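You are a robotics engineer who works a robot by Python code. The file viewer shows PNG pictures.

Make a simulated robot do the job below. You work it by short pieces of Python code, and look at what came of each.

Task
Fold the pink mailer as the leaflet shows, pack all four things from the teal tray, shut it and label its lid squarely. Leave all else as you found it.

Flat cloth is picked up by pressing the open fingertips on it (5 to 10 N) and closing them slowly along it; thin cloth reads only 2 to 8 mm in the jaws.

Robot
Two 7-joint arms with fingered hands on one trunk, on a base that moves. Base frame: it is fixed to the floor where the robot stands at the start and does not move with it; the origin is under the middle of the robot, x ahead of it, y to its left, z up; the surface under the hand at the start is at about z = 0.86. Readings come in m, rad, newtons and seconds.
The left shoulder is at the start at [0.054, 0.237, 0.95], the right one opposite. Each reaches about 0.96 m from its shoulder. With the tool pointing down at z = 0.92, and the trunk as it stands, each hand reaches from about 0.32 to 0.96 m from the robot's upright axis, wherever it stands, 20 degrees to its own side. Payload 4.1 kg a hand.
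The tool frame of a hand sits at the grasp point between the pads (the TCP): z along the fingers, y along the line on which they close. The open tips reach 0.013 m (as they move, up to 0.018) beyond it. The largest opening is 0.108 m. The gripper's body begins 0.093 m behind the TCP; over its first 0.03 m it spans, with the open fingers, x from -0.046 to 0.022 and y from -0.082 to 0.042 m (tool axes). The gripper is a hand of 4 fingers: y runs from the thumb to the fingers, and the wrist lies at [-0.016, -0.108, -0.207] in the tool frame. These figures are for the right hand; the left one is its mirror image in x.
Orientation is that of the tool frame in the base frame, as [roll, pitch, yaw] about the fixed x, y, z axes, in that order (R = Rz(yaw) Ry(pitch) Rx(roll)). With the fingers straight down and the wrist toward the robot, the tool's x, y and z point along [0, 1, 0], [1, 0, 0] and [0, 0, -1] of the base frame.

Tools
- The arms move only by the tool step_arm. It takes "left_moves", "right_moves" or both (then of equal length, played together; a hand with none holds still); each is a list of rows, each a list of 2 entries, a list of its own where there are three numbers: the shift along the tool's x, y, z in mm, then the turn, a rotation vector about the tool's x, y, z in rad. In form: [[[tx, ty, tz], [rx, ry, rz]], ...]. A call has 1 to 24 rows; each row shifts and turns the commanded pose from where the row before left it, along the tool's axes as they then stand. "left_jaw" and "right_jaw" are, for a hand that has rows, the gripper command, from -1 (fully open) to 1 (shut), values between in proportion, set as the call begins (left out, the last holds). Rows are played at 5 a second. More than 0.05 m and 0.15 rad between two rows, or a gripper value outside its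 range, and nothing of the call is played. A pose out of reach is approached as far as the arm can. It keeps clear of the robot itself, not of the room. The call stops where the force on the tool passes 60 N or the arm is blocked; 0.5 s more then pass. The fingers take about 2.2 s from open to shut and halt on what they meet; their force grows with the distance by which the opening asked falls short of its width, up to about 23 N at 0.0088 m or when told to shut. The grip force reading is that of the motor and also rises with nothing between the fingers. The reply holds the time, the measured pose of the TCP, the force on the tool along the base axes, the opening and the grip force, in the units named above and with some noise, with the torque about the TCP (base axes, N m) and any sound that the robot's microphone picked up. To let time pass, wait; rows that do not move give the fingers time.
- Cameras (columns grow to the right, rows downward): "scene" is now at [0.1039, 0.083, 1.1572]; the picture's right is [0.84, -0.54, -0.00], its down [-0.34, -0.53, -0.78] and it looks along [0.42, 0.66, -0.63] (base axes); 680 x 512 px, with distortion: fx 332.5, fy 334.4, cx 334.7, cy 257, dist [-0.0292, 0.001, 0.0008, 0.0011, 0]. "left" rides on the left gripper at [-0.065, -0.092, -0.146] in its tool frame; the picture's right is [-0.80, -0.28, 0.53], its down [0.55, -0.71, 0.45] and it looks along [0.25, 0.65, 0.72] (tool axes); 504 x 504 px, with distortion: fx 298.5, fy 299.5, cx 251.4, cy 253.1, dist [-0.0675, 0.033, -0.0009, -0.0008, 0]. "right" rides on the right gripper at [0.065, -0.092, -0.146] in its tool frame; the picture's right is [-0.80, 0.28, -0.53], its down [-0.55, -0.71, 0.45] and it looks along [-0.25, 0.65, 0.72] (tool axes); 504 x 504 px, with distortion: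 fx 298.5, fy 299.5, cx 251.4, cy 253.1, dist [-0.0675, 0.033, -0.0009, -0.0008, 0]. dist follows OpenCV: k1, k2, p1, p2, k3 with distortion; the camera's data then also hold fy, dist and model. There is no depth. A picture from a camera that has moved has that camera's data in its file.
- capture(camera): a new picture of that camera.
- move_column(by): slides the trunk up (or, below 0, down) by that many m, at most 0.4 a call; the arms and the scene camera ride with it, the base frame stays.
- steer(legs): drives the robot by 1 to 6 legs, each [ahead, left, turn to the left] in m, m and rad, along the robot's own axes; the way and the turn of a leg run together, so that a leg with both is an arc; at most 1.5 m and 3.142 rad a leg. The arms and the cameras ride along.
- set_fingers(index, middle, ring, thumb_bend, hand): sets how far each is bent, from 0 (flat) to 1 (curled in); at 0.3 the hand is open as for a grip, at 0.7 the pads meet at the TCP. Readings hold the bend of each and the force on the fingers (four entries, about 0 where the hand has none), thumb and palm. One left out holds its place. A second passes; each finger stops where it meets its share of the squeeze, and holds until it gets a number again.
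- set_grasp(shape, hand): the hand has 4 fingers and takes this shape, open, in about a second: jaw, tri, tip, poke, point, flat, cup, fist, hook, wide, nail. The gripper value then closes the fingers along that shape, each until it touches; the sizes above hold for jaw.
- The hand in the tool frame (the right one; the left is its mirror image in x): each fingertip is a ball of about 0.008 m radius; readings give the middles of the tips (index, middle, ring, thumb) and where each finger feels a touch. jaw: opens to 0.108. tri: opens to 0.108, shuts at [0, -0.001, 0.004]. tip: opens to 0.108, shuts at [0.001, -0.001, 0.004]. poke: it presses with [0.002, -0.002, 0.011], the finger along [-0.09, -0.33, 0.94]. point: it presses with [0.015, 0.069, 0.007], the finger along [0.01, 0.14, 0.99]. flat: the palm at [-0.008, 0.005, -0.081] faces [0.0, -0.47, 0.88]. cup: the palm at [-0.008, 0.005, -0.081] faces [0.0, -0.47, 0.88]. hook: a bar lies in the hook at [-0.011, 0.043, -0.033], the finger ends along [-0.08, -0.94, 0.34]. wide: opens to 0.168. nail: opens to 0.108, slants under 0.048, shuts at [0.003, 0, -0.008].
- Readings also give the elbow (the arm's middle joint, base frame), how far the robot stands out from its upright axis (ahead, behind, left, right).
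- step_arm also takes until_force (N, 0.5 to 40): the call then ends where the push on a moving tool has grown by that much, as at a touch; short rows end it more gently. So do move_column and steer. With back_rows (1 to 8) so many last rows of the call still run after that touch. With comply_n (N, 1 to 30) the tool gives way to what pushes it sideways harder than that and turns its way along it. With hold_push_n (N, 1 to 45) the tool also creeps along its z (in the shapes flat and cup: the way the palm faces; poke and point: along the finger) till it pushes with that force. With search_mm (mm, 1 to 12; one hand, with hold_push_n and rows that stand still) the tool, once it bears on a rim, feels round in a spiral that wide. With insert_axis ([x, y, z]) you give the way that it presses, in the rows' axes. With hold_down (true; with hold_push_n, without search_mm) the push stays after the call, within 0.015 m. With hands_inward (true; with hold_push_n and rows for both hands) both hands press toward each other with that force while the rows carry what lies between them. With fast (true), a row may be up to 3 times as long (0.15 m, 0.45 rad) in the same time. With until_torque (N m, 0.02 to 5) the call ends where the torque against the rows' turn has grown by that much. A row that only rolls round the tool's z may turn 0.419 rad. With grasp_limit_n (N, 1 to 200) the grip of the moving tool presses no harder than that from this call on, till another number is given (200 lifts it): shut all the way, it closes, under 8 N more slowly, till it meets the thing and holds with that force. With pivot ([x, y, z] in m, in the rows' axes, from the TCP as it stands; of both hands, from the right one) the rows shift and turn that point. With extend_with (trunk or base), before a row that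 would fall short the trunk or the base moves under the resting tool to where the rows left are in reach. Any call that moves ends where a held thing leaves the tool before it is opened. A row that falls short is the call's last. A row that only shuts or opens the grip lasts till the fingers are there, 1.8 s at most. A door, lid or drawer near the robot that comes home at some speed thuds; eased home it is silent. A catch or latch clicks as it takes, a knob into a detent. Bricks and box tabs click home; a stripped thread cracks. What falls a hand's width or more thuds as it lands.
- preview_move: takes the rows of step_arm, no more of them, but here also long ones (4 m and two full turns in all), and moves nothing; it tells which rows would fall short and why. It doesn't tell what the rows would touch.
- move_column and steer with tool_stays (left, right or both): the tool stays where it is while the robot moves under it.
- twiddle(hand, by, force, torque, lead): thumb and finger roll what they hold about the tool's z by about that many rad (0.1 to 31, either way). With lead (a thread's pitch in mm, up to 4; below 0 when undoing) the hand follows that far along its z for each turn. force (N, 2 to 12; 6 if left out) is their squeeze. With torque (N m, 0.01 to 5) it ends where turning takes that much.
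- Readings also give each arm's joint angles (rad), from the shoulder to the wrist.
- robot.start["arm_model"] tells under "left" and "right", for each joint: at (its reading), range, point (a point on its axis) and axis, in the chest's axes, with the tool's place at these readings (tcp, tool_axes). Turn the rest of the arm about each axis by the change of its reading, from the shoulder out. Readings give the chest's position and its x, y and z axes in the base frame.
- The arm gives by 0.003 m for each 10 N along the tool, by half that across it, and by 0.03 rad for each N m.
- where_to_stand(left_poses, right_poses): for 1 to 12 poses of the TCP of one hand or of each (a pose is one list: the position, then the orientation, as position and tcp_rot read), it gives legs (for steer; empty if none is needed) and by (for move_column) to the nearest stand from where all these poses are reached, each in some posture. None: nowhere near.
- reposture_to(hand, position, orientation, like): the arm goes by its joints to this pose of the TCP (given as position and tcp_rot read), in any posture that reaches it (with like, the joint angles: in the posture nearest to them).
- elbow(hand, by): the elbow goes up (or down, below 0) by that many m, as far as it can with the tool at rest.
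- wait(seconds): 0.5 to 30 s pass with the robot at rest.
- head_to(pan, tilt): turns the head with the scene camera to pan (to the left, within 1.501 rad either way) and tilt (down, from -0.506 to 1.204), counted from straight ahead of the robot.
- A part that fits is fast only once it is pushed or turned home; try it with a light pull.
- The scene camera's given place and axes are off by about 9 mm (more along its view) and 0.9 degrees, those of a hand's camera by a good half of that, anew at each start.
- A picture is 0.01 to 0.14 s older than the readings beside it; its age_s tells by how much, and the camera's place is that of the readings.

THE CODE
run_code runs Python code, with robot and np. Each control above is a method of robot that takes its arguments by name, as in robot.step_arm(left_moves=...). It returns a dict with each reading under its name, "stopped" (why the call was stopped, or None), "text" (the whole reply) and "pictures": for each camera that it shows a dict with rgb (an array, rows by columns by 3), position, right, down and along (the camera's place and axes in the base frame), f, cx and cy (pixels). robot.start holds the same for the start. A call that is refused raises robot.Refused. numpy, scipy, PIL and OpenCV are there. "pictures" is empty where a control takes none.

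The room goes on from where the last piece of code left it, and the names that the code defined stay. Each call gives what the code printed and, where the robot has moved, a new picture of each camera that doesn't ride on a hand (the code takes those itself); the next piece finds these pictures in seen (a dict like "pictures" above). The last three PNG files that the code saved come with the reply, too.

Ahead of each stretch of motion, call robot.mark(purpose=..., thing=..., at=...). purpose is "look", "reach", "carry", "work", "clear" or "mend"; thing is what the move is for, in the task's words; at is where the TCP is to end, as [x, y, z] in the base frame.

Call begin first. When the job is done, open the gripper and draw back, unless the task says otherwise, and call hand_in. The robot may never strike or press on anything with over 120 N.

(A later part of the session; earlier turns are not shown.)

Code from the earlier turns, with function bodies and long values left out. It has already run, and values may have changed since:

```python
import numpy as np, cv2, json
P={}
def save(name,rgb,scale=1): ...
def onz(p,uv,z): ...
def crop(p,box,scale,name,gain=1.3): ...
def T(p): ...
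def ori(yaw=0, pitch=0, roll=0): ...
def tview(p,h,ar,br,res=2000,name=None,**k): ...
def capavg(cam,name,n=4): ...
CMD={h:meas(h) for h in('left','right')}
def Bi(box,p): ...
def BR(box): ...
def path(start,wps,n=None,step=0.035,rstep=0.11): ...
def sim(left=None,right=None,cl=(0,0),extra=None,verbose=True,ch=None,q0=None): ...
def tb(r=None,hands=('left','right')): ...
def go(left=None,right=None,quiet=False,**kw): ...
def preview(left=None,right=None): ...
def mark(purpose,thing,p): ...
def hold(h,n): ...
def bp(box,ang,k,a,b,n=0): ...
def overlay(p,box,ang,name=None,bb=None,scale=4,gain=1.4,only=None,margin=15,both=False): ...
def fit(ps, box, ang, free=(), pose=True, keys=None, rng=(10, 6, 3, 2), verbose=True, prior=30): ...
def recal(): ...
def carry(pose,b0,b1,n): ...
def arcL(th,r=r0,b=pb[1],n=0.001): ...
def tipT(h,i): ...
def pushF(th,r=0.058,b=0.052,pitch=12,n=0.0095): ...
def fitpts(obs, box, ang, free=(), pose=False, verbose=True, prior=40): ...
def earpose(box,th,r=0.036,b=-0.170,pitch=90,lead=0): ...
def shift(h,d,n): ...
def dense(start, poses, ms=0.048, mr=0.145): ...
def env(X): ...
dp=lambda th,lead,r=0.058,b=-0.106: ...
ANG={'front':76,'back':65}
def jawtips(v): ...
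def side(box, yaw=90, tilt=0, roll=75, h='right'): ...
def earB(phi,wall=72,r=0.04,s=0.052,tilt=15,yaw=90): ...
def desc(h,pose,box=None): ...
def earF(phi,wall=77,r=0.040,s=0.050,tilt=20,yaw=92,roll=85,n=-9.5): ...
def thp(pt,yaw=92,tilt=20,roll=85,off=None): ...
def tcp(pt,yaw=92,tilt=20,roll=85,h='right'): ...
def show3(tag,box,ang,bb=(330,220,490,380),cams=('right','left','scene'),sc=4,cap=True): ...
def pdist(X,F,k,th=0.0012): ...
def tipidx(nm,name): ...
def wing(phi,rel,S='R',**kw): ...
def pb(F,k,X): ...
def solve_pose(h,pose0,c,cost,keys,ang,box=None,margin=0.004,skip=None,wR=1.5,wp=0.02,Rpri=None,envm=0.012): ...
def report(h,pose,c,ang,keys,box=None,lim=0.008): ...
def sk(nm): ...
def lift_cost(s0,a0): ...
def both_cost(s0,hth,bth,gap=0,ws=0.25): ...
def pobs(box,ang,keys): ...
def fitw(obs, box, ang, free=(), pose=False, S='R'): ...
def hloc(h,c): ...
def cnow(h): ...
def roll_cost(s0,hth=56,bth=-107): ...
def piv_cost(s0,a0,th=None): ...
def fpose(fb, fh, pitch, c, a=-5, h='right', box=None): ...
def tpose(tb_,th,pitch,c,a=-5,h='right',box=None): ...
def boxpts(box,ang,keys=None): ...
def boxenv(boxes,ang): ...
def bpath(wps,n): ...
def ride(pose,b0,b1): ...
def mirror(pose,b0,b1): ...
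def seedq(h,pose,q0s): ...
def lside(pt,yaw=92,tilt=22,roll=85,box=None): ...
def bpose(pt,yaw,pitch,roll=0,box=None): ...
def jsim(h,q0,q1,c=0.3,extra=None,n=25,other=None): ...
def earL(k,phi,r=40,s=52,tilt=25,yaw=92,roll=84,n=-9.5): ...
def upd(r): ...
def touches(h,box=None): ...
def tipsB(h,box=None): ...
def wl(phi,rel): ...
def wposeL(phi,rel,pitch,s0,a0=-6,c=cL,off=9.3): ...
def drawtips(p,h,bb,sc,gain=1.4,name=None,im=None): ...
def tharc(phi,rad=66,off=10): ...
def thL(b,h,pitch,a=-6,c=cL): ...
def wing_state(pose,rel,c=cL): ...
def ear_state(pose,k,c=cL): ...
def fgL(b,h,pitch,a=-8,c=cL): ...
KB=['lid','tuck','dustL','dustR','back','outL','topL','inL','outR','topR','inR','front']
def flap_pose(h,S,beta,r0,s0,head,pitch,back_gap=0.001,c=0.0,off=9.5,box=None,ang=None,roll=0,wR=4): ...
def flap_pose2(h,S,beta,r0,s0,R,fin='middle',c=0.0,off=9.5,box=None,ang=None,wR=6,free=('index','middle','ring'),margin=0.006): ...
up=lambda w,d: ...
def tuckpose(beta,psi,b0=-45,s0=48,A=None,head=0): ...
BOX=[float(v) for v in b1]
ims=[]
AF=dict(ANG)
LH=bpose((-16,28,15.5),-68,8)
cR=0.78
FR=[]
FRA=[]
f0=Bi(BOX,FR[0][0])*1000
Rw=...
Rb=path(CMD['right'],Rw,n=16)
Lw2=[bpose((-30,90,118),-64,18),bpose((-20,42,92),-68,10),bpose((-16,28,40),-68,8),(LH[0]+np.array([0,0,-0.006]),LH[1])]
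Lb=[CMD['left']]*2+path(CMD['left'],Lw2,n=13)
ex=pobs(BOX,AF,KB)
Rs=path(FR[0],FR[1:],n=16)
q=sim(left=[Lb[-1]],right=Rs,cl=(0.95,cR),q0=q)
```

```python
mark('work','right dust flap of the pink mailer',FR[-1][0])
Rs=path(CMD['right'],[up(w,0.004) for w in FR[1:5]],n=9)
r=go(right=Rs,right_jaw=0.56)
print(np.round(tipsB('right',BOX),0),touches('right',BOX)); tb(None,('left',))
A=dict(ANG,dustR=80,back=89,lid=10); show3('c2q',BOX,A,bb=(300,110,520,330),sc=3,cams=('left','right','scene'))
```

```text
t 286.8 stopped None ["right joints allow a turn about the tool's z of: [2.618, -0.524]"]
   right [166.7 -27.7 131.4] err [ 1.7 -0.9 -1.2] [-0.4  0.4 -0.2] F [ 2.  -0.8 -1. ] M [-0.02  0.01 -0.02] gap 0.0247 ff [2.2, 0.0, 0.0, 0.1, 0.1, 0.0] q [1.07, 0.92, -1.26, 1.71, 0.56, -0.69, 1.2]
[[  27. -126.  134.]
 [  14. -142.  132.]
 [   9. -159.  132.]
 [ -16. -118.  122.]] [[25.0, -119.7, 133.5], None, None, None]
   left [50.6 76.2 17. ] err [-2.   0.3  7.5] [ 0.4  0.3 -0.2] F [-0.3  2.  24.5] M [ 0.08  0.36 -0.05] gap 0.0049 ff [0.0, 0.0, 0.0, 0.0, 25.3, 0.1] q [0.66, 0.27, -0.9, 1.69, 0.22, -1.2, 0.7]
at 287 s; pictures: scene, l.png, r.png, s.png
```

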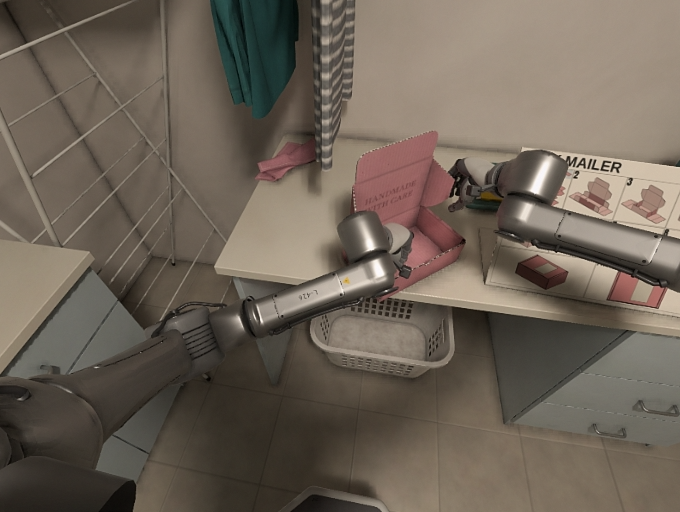

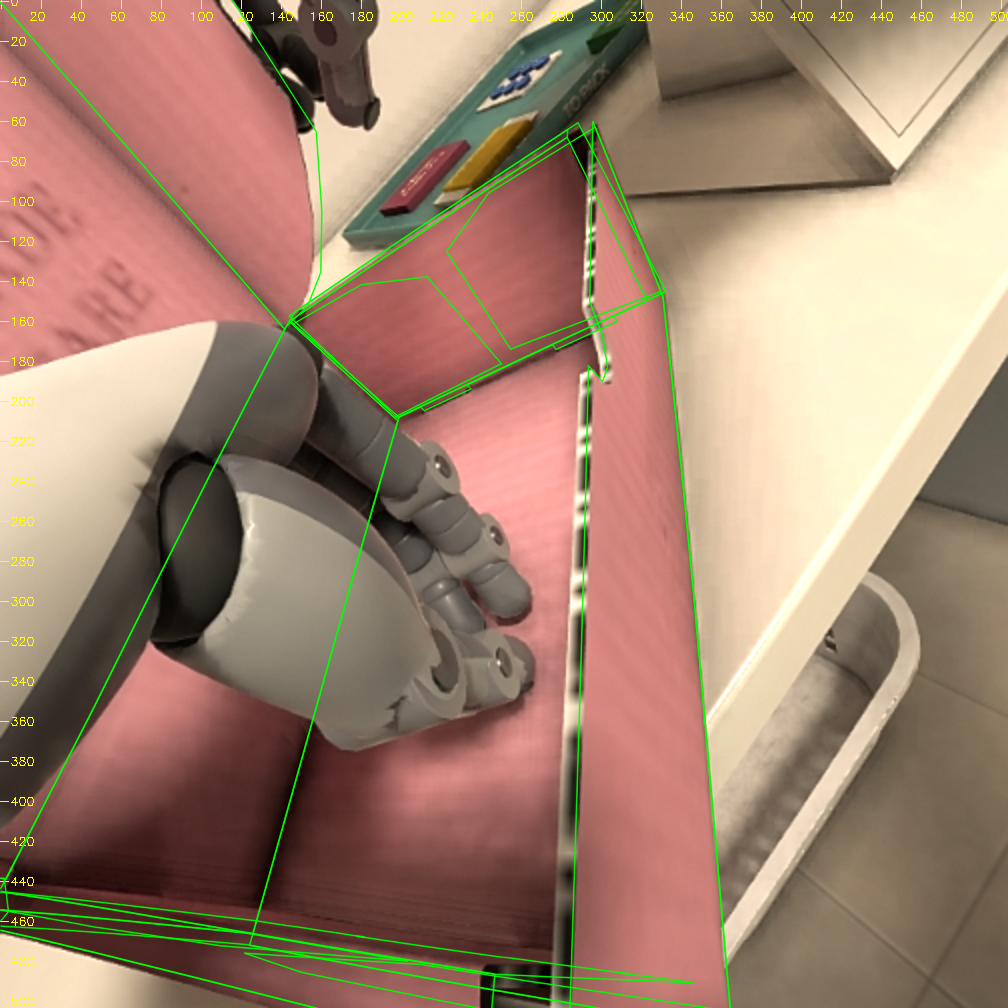

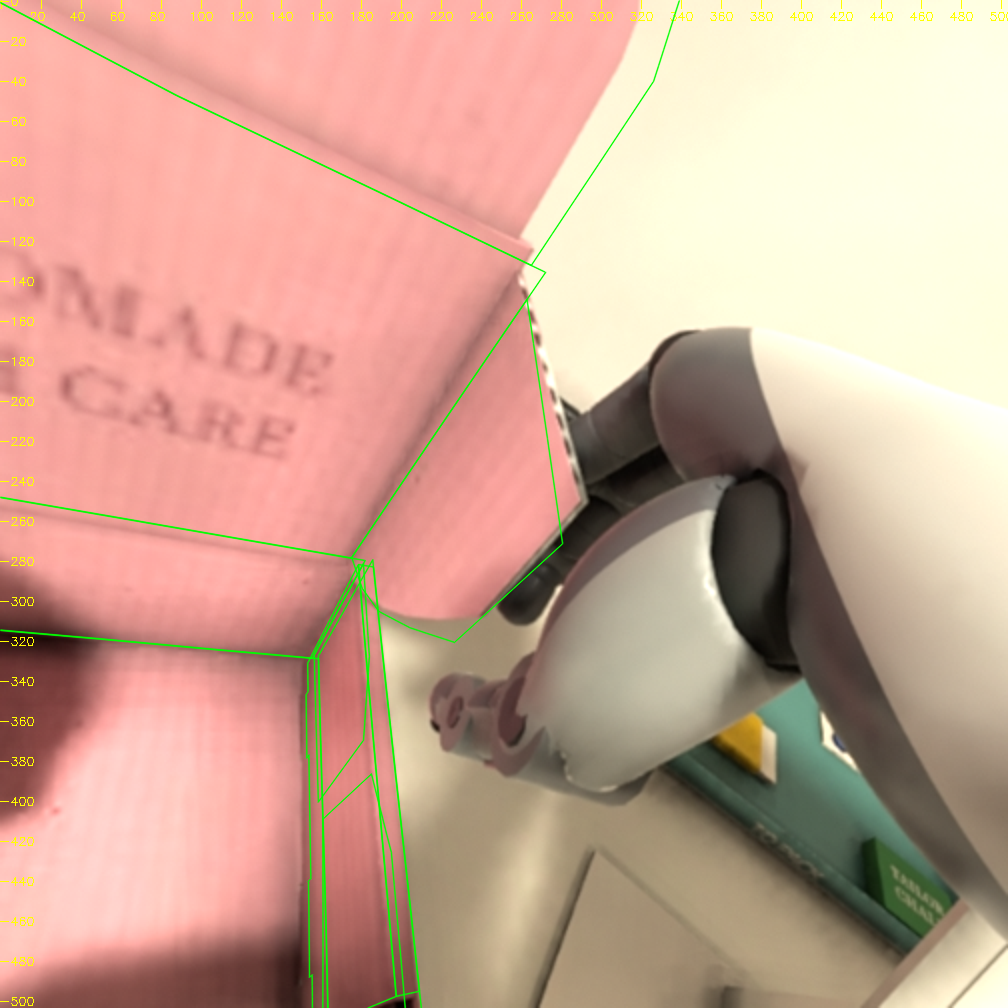

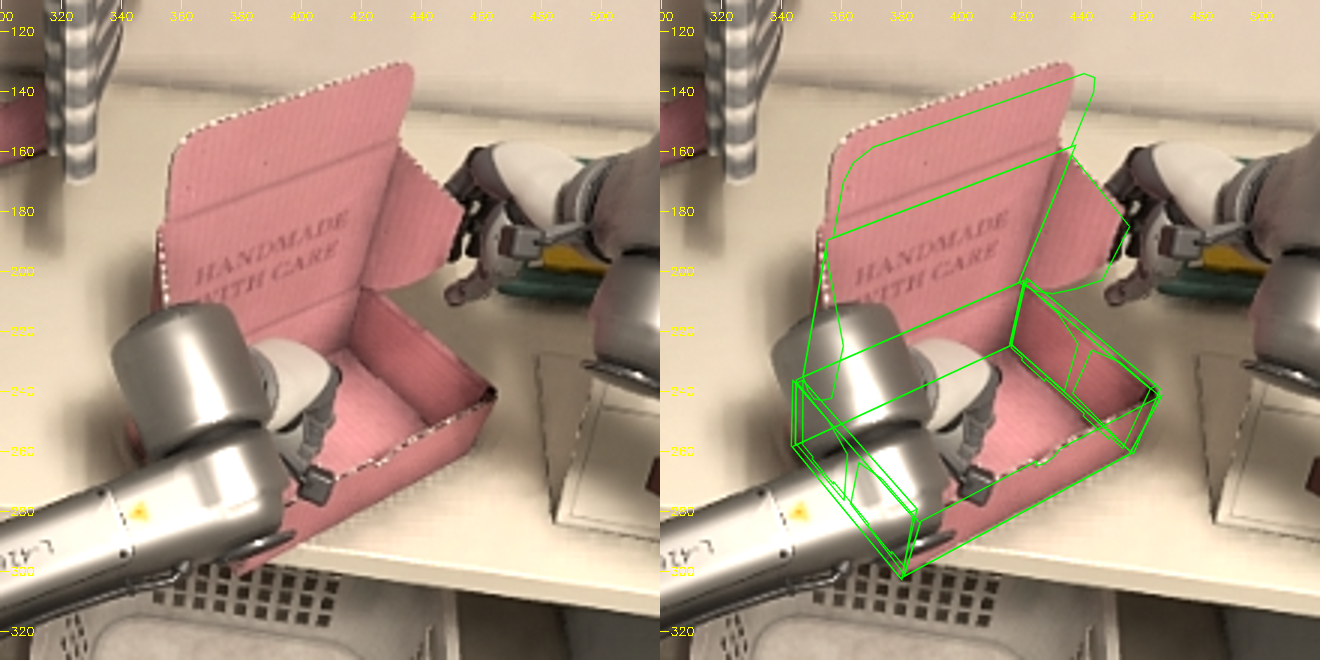

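```python
Rs=path(CMD['right'],[up(w,0.004) for w in FR[5:]],n=8)
r=go(right=Rs)
print(np.round(tipsB('right',BOX),0),touches('right',BOX)); tb(None,('left',))
A=dict(ANG,dustR=145,back=86,lid=1); show3('c2r',BOX,A,bb=(300,110,520,330),sc=3,cams=('right','scene'))
capavg('left','l_c2r'); crop(P['l_c2r'],(130,40,340,230),5,'l',gain=1.8);
```

```text
t 289.6 stopped None ["right joints allow a turn about the tool's z of: [2.443, -0.698]"]
   right [157.3  30.3 151.9] err [ 2.  -0.6 -2.9] [-0.3  0.4  0.2] F [-0.5 -1.   1.6] M [ 0.03  0.02 -0.01] gap 0.0243 ff [1.7, 0.1, 0.1, 0.0, 0.0, 0.1] q [1.04, 0.83, -1.18, 1.74, 0.51, -0.8, 1.36]
[[  54.  -77.  155.]
 [  44.  -93.  151.]
 [  37. -109.  149.]
 [  16.  -65.  143.]] [[59.8, -73.3, 148.4], None, None, None]
   left [50.4 76.5 16.9] err [-2.2  0.6  7.4] [ 0.4  0.3 -0.2] F [-0.9  0.7 24.9] M [0.06 0.34 0.  ] gap 0.0053 ff [0.0, 0.0, 0.1, 0.1, 24.5, 0.0] q [0.66, 0.27, -0.9, 1.69, 0.22, -1.2, 0.7]
at 290 s; pictures: scene, r.png, s.png, l.png
```

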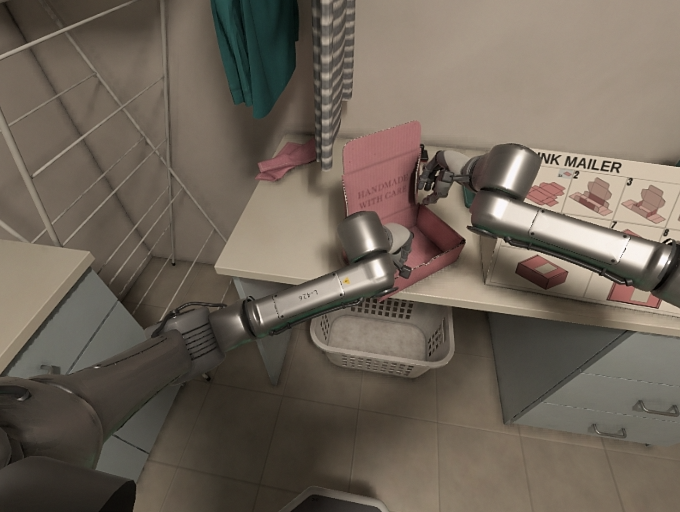

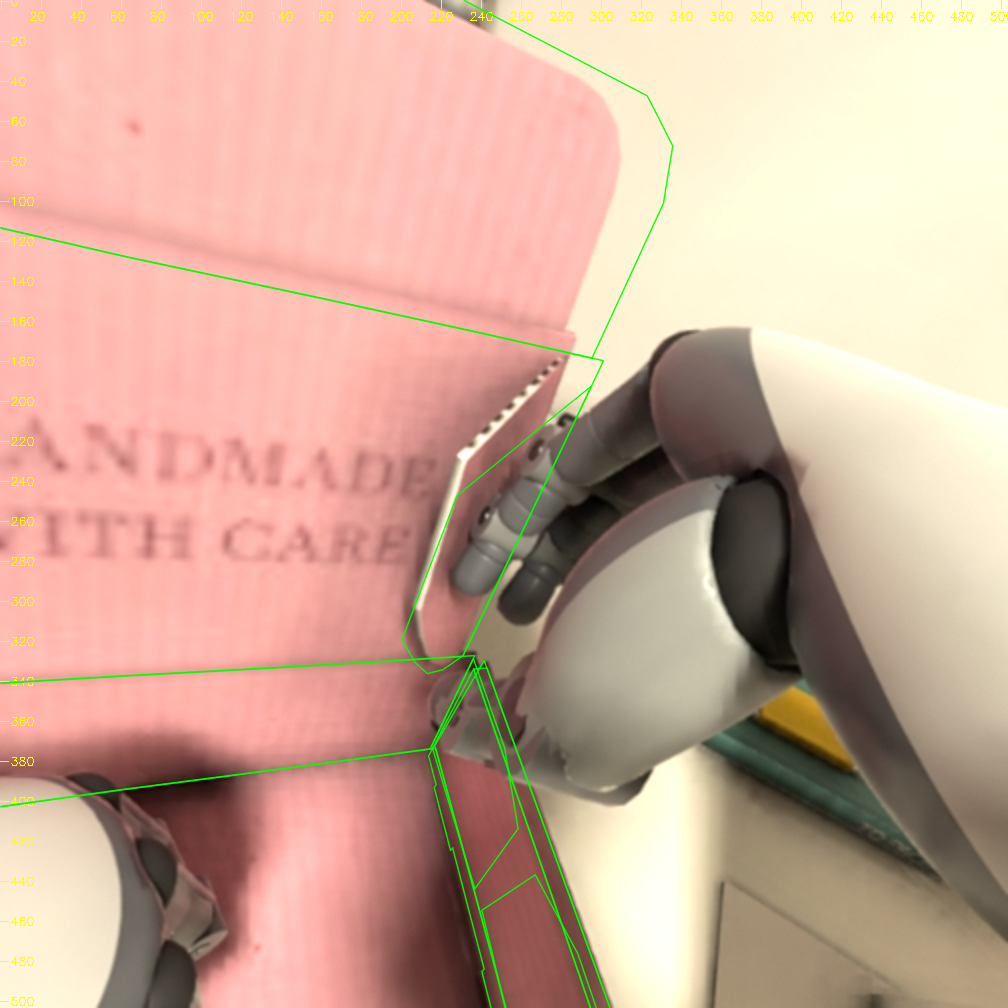

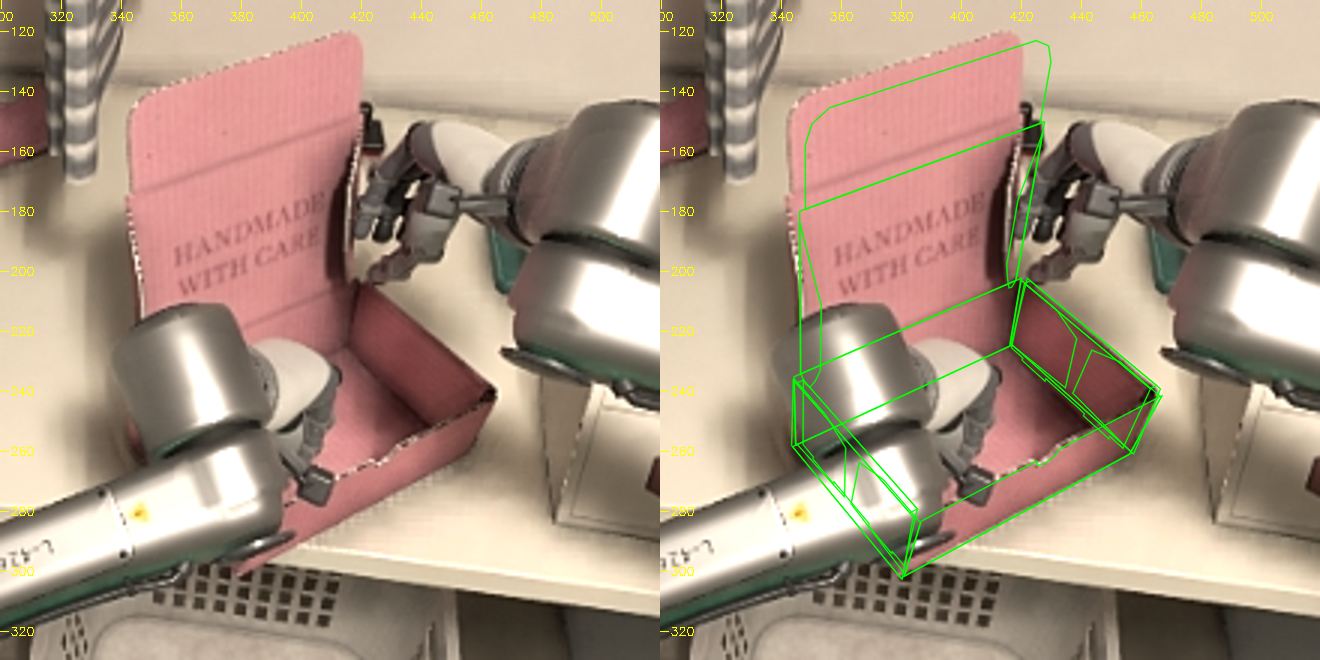

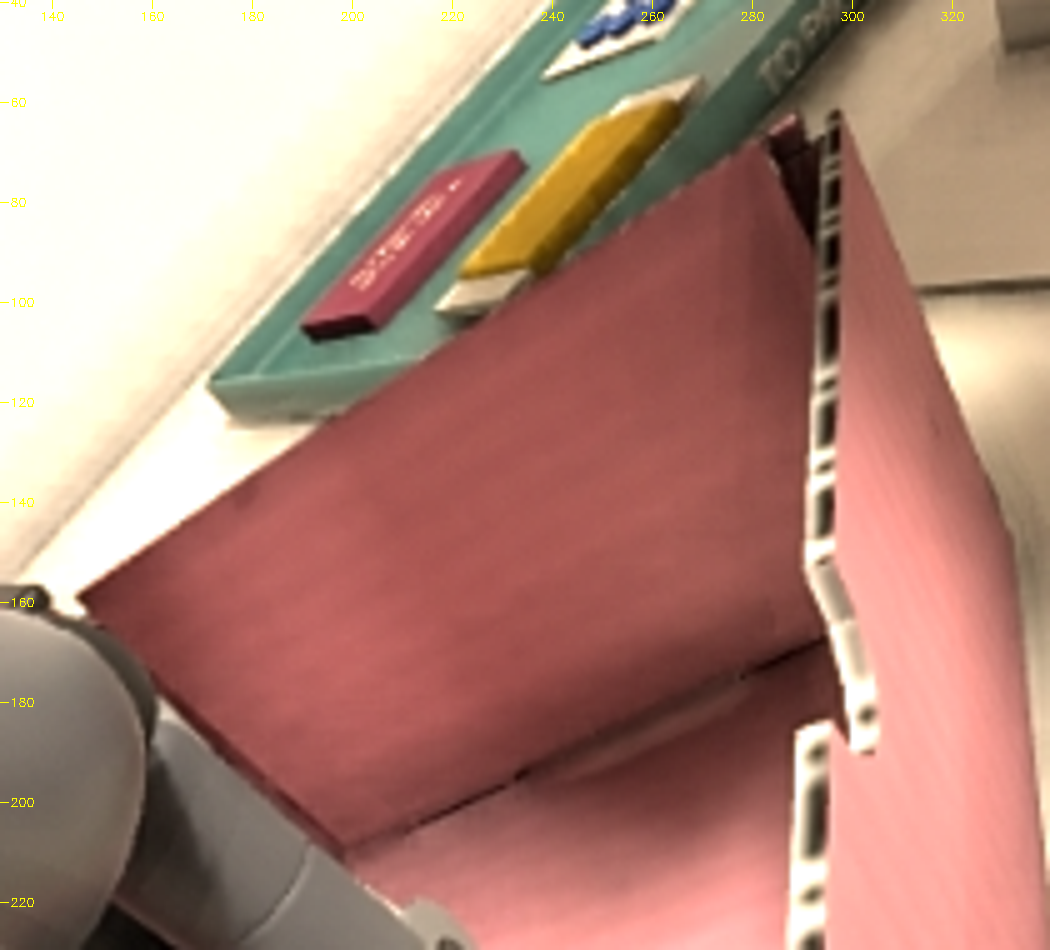

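```python
AT=dict(ANG,dustR=72,back=85,lid=0)
Rw=[bpose((5,-85,152),-26,16,14),bpose((-30,-92,170),-20,16,9),bpose((-28,-72,245),-10,16,4),bpose((15,-50,305),-2,16,0)]
Rp=path(CMD['right'],Rw,n=11)
q=sim(right=Rp,cl=(0.95,0.6),extra=pobs(BOX,AT,['lid','tuck','dustL']))
print(report('right',Rw[1],0.6,AT,KB,lim=0.03)); print(report('right',Rw[2],0.5,AT,KB,lim=0.03))
mark('reach','tuck flap of the pink mailer',tuckpose(0,15)[0][0])
r=go(right=Rp,right_jaw=0.1)
show3('c2s',BOX,AT,bb=(300,110,520,330),sc=3,cams=('right','scene'))
b1,a1=fit([P['s_c2s'],P['r_c2s']],BOX,AT,free=('front','back','lid','dustL','dustR','tuck'),pose=True)
overlay(P['s_c2s'],b1,a1,'s',scale=3,bb=(300,110,520,330),both=True); overlay(P['r_c2s'],b1,a1,'r',scale=2,bb=(0,0,504,504));
```

```text
n 11 joint margin {'right': (np.float64(0.55), 6)} {'right': [1.44, 1.02, -1.3, 1.88, 1.07, -0.72, 0.75]}
   r:lid 29@0 index
p [-30. -92. 170.] z [ 0.31  0.05 -0.95] y [ 0.89 -0.37  0.27] th [-57. -83. 159.] ix [  0. -94. 176.] | dustR/middle-4 26
p [-28. -72. 245.] z [ 0.28  0.02 -0.96] y [ 0.94 -0.19  0.27] th [-61. -69. 233.] ix [  7. -69. 251.] | 
t 292.3 stopped None ["right joints allow a turn about the tool's z of: [2.618, -3.142]"]
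   right [129.   40.1 303.2] err [ 1.7  2.6 -1.8] [-0.5  0.6  0. ] F [-0.   0.2 -0.6] M [-0.03  0.01 -0.03] gap 0.0497 ff [0.0, 0.0, 0.1, 0.0, 0.1, 0.0] q [1.47, 1.02, -1.33, 1.87, 1.09, -0.71, 0.75]
fit box [0.0838, 0.0655, 41.3047] {'front': np.float64(84.6), 'back': np.float64(85.8), 'lid': np.float64(-3.1), 'dustL': np.float64(74.2), 'dustR': np.float64(77.5), 'tuck': np.float64(3.7)} n [215, 55] med 0.27 {'front': 40, 'back': 1, 'lid': 14, 'dustL': 8, 'dustR': 30, 'tuck': 50}
at 292 s; pictures: scene, s.png, r.png
```

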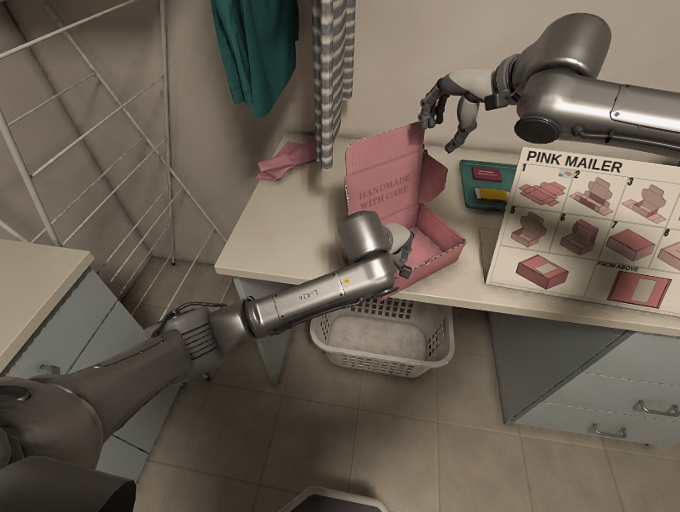

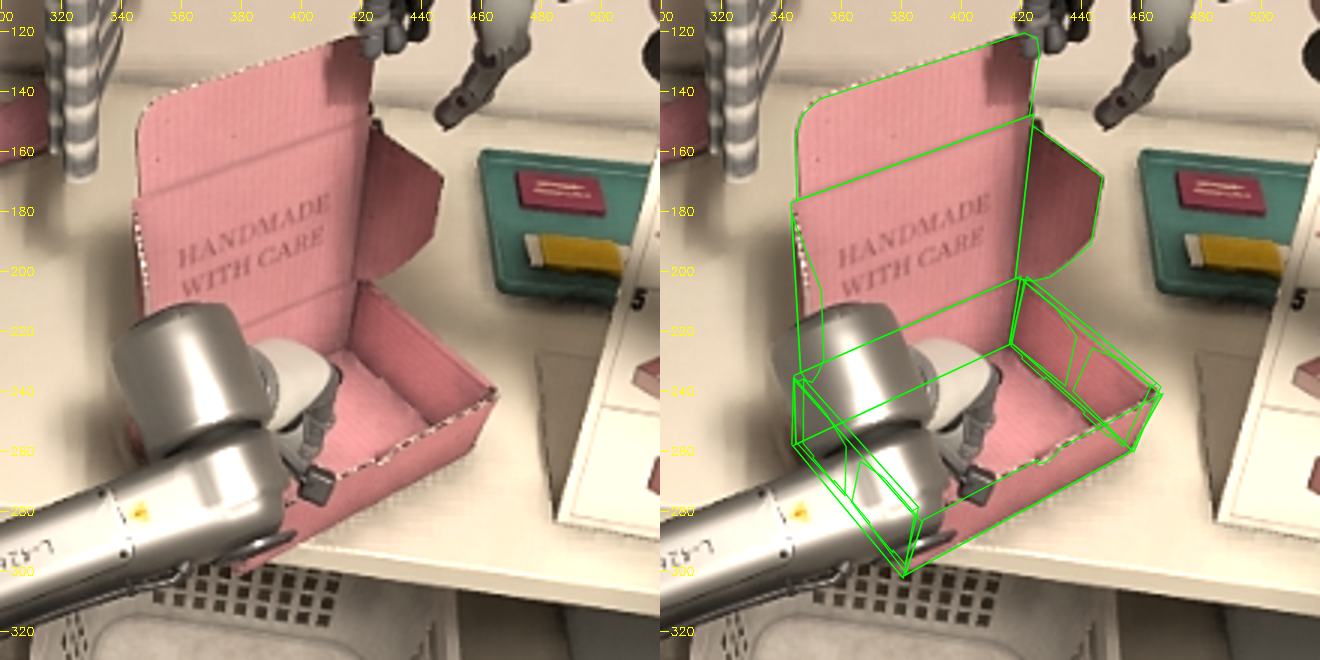

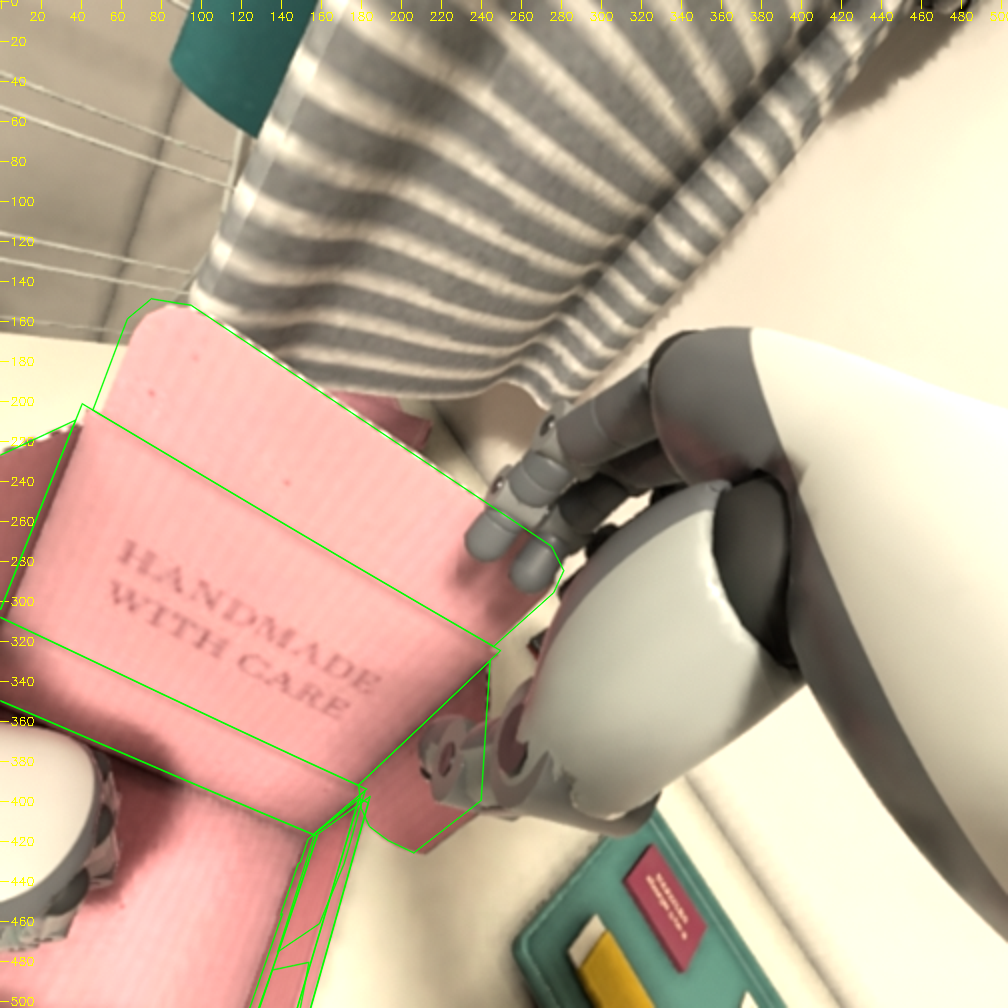

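```python
BOX=[float(v) for v in b1]; ANG.update(front=85,back=85.5,lid=-2,dustL=74,dustR=77)
AT=dict(ANG); TK=[]
for beta,psi in ((3,12),(22,32),(45,46),(70,56),(92,64),(106,68)):
    w,A=tuckpose(beta,psi,A=AT); TK.append(w); print(beta,report('right',w,0.97,A,KB,lim=0.009))
t0=Bi(BOX,TK[0][0])*1000
Rp=path(CMD['right'],[bpose((t0[0]-22,-47,305),0,14),bpose((t0[0]-2,-45,292),0,12),TK[0]],n=6)
q=sim(right=Rp,cl=(0.95,0.55),extra=pobs(BOX,AT,['lid','tuck','dustR']))
Rt=path(TK[0],TK[1:],n=14); q=sim(right=Rt,cl=(0.95,0.97),q0=q); preview(right=Rp+Rt)
r=go(right=Rp,quiet=True)
if not r['stopped']:
    r=go(right=hold('right',2),right_jaw=1,grasp_limit_n=13)
    print(np.round(tipsB('right',BOX),0),touches('right',BOX)); tb(None,('left',))
    show3('c2t',BOX,dict(AT,tuck=3),bb=(300,90,520,330),sc=3,cams=('right','scene'))
```

```text
3 p [ 98.8 -45.  270.2] z [ 0.21  0.   -0.98] y [ 0.98 -0.    0.21] th [ 89. -45. 265.] ix [109. -36. 268.] | tuck/index -0, tuck/middle -0, tuck/ring -1, tuck/thumb 0
22 p [ 81.7 -45.  268. ] z [ 0.53 -0.   -0.85] y [ 0.85 -0.    0.53] th [ 74. -45. 260.] ix [ 92. -36. 270.] | tuck/index -1, tuck/middle -0, tuck/ring -2, tuck/thumb 0
45 p [ 63.9 -45.  258.7] z [ 0.72  0.   -0.69] y [ 0.69 -0.    0.72] th [ 59. -45. 249.] ix [ 73. -36. 263.] | tuck/index -0, tuck/middle -0, tuck/ring -1, tuck/thumb 0
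70 p [ 50.4 -45.  242. ] z [ 0.83  0.   -0.56] y [0.56 0.   0.83] th [ 47. -45. 232.] ix [ 59. -36. 248.] | tuck/index -0, tuck/middle -0, tuck/ring 0, tuck/thumb 0
92 p [ 45.2 -45.  223.9] z [ 0.9  -0.   -0.44] y [0.44 0.   0.9 ] th [ 43. -45. 213.] ix [ 53. -36. 231.] | tuck/index -1, tuck/middle -1, tuck/ring 1, tuck/thumb -1
106 p [ 45.6 -45.  211.9] z [ 0.93  0.   -0.37] y [0.37 0.   0.93] th [ 44. -45. 201.] ix [ 53. -36. 219.] | tuck/index -2, tuck/middle -1, tuck/ring 1, tuck/thumb-1 -3
  n 6 joint margin {'right': (np.float64(0.69), 0)} {'right': [1.51, 0.77, -1.37, 1.54, 1.25, -0.7, 0.55]}
   r:tuck 15@2 index
  n 14 joint margin {'right': (np.float64(0.77), 7)} {'right': [0.51, 0.43, -0.55, 1.58, -0.09, 0.09, 0.74]}
   
every row is in reach
right fingertips at the last pose, as now bent (base frame): [[0.365, 0.234, 1.099], [0.382, 0.225, 1.099], [0.397, 0.215, 1.1], [0.364, 0.205, 1.039]]
t 296.4 stopped None ["right joints allow a turn about the tool's z of: [2.269, -1.047]"]
   right [189.6  96.9 265.4] err [ 1.8  0.  -4.8] [-0.4  0.5 -0. ] F [ 0.1 -0.7  0.1] M [0.01 0.01 0.02] gap 0.0023 ff [1.9, 2.0, 1.1, 0.0, 5.3, 0.0] q [1.52, 0.77, -1.4, 1.53, 1.26, -0.68, 0.55]
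[[105. -38. 263.]
 [105. -57. 262.]
 [104. -74. 267.]
 [ 89. -45. 261.]] [[100.2, -37.8, 263.1], [98.1, -56.2, 262.4], [98.5, -74.4, 266.9], [97.1, -46.2, 260.5]]
   left [50.1 75.2 15.2] err [-2.5 -0.7  5.7] [ 0.2  0.3 -0.3] F [-2.   0.4 24. ] M [ 0.05  0.35 -0.01] gap 0.0061 ff [0.0, 0.0, 0.0, 0.0, 24.4, 0.0] q [0.66, 0.27, -0.9, 1.69, 0.22, -1.2, 0.7]
at 296 s; pictures: scene, r.png, s.png
```

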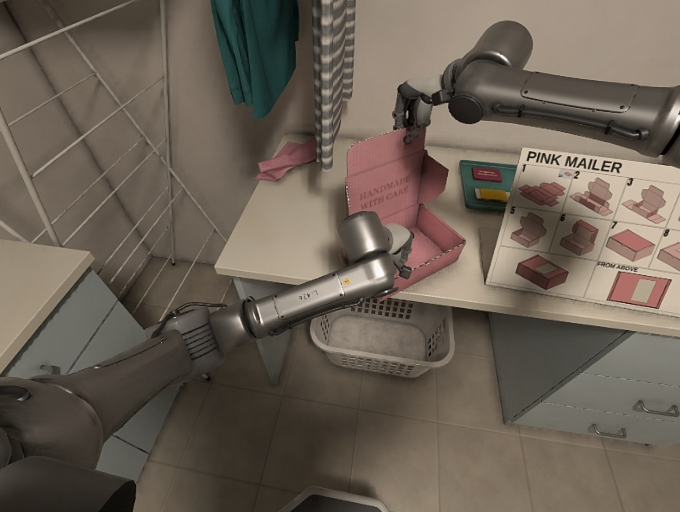

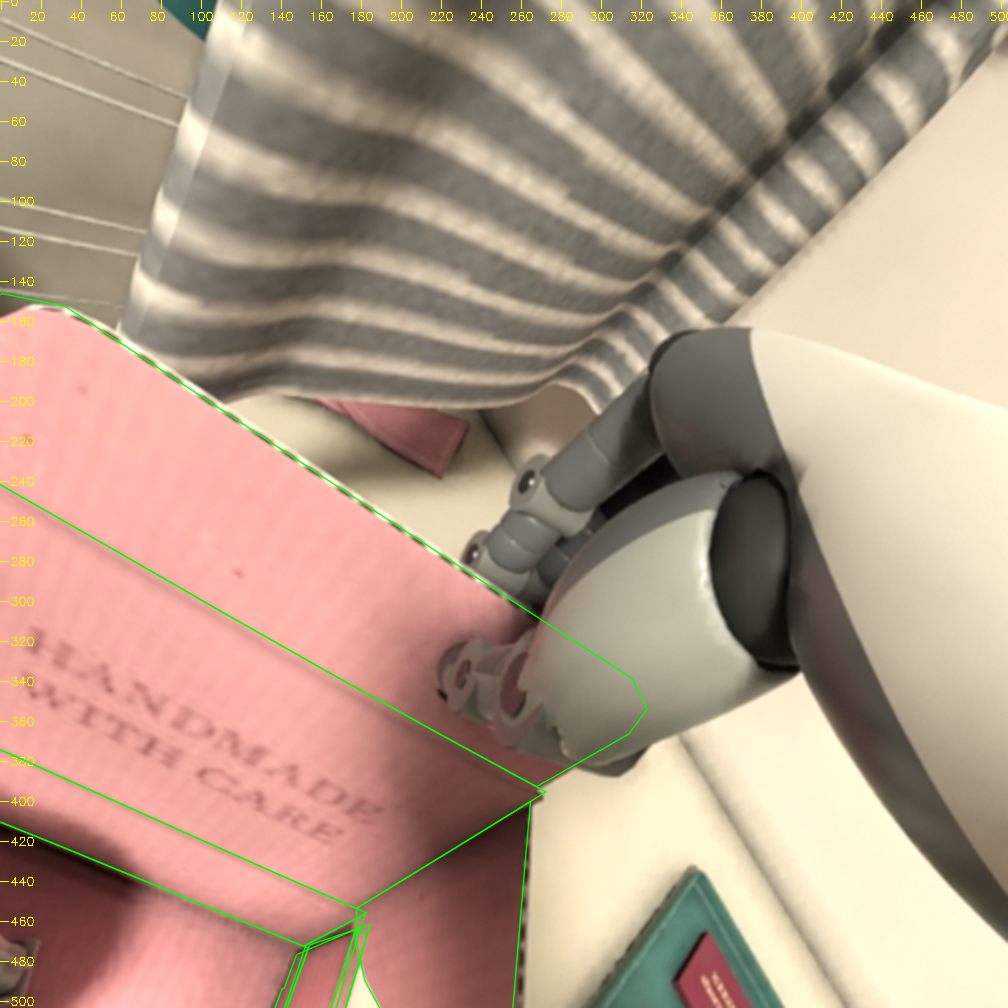

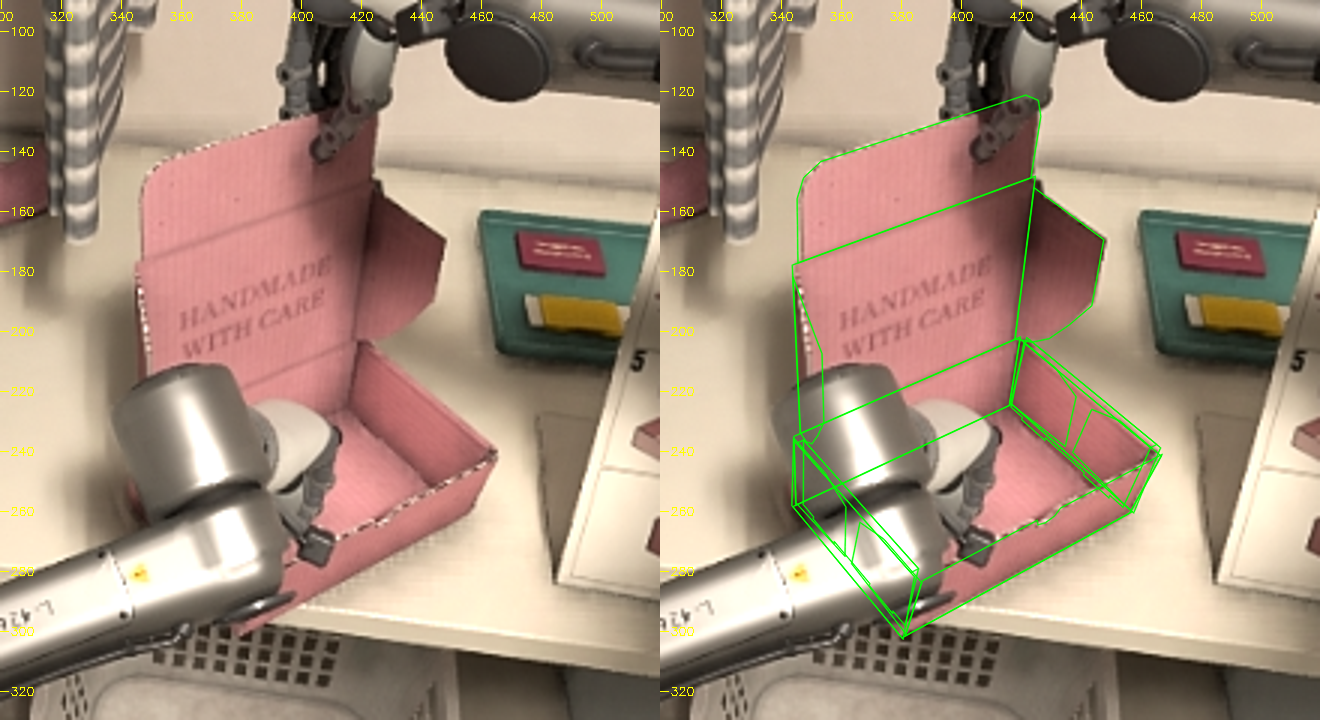

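```python
mark('work','tuck flap of the pink mailer',TK[-1][0])
Rt=path(CMD['right'],TK[1:4],n=10)
r=go(right=Rt,right_jaw=1,grasp_limit_n=14)
print(np.round(tipsB('right',BOX),0),touches('right',BOX)); tb(None,('left',))
show3('c2u',BOX,dict(AT,tuck=72),bb=(300,90,520,330),sc=3,cams=('right','scene'))
```

```text
t 298.9 stopped None ["right joints allow a turn about the tool's z of: [1.571, -5.061]"]
   right [153.9  64.3 245.8] err [ 2.5 -0.7  3.8] [-0.4  0.1  0.4] F [-0.9 -1.9  8.4] M [-0.02 -0.11  0.07] gap 0.0024 ff [7.3, 7.3, 3.0, 0.0, 10.7, 0.0] q [0.69, 0.65, -0.74, 1.71, 0.07, -0.2, 0.85]
[[ 60. -39. 251.]
 [ 61. -56. 248.]
 [ 58. -75. 252.]
 [ 49. -45. 240.]] [[55.9, -39.6, 246.8], [57.2, -56.6, 244.2], [52.2, -74.2, 247.2], [53.9, -46.5, 244.5]]
   left [49.8 75.3 15.2] err [-2.8 -0.6  5.7] [ 0.3  0.2 -0.2] F [-1.1  1.4 23.7] M [ 0.03  0.29 -0.02] gap 0.0062 ff [0.0, 0.0, 0.1, 0.1, 23.7, 0.0] q [0.66, 0.27, -0.9, 1.69, 0.22, -1.2, 0.7]
at 299 s; pictures: scene, r.png, s.png
```

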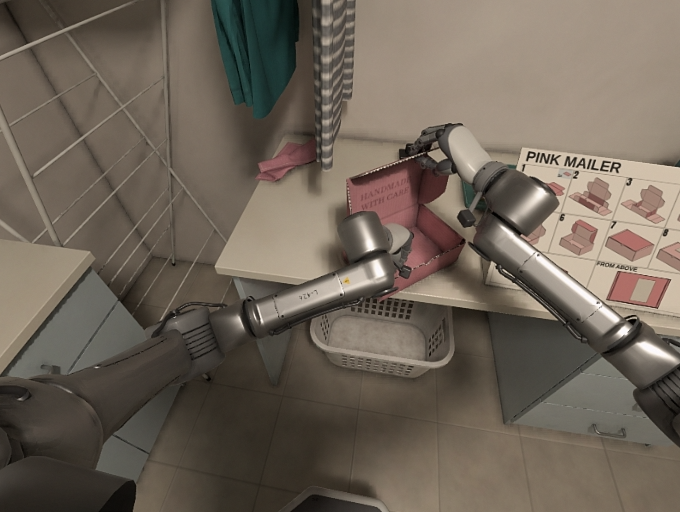

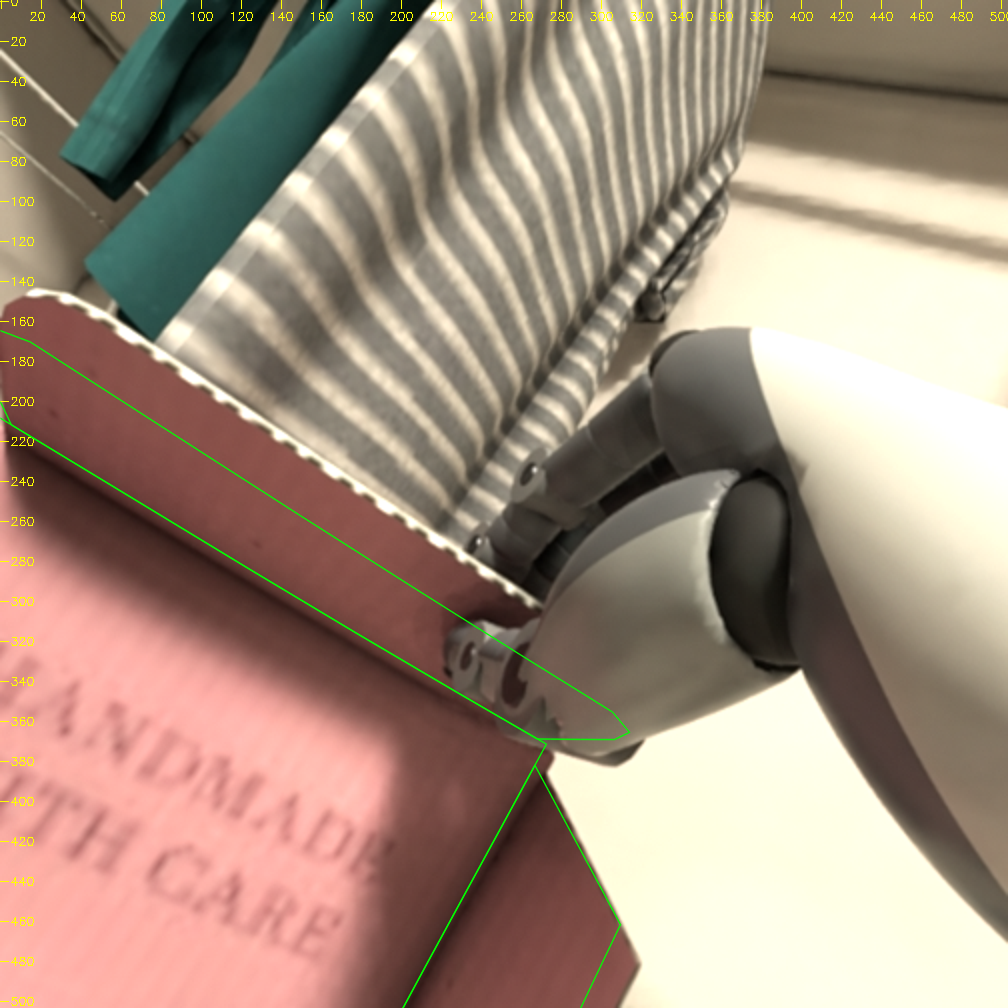

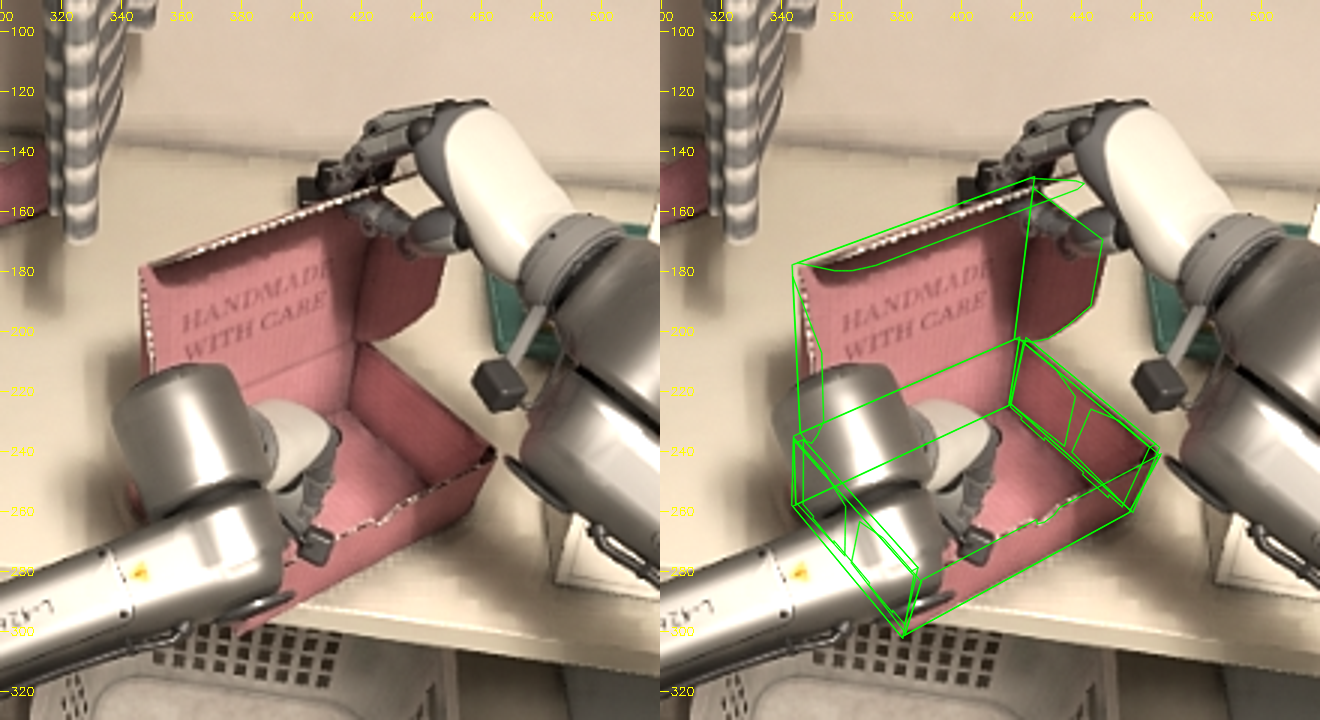

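```python
AT=dict(ANG,lid=0)
T2=[]
for beta,psi in ((88,65),(108,72)):
    w,A=tuckpose(beta,psi,s0=45,A=AT); T2.append(up(w,-0.005)); print(beta,report('right',w,0.97,A,KB,lim=0.009))
def tuckpush(beta,psi,c,s0=45,b0=-45,A=None):
    A=dict(A or AT,tuck=beta); R=BR(BOX)@ori(0,psi); pt=bp(BOX,A,'tuck',293+s0,b0,-9.5)
    return pt-R@np.array([0,0.0615-0.0535*c,0.004]),R,A
T3=[]
for beta,psi,c in ((114,72,0.7),(130,72,0.55),(148,72,0.55)):
    p_,R_,A=tuckpush(beta,psi,c); T3.append(up((p_,R_),-0.002)); print(beta,report('right',(p_,R_),c,A,KB,lim=0.012))
Rt2=path(CMD['right'],T2,n=6); Rt3=path(T2[-1],T3,n=9)
q=sim(right=Rt2,cl=(0.95,0.97)); q=sim(right=Rt3,cl=(0.95,0.55),q0=q); preview(right=Rt2+Rt3)
```

```text
88 p [ 43.3 -45.  225.6] z [ 0.91  0.   -0.42] y [0.42 0.   0.91] th [ 42. -45. 215.] ix [ 51. -36. 233.] | tuck/index -1, tuck/middle -1, tuck/ring 1, tuck/thumb -1
108 p [ 44.1 -45.  209.6] z [ 0.95 -0.   -0.31] y [0.31 0.   0.95] th [ 44. -45. 199.] ix [ 51. -36. 217.] | tuck/index -2, tuck/middle -1, tuck/ring 1, tuck/thumb-1 -3
114 p [ 34.8 -45.  191.1] z [ 0.95 -0.   -0.31] y [0.31 0.   0.95] th [ 30. -47. 167.] ix [ 46. -36. 213.] | tuck/index -0, tuck/middle -0, tuck/ring 2
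130 p [ 35.8 -45.  171.2] z [ 0.95 -0.   -0.31] y [0.31 0.   0.95] th [ 28. -48. 140.] ix [ 49. -36. 200.] | tuck/index -0, tuck/middle -0, tuck/ring 3
148 p [ 43.5 -45.  159. ] z [ 0.95 -0.   -0.31] y [0.31 0.   0.95] th [ 36. -48. 127.] ix [ 57. -36. 188.] | tuck/index -0, tuck/middle -0, tuck/ring 4
  n 6 joint margin {'right': (np.float64(0.77), 5)} {'right': [0.48, 0.37, -0.51, 1.52, -0.06, 0.2, 0.65]}
   
  n 9 joint margin {'right': (np.float64(0.73), 8)} {'right': [0.44, 0.33, -0.51, 1.42, -0.05, 0.3, 0.59]}
   
every row is in reach
right fingertips at the last pose, as now bent (base frame): [[0.361, 0.222, 1.022], [0.376, 0.216, 1.02], [0.391, 0.204, 1.023], [0.363, 0.213, 1.01]]
at 299 s; pictures: scene
```

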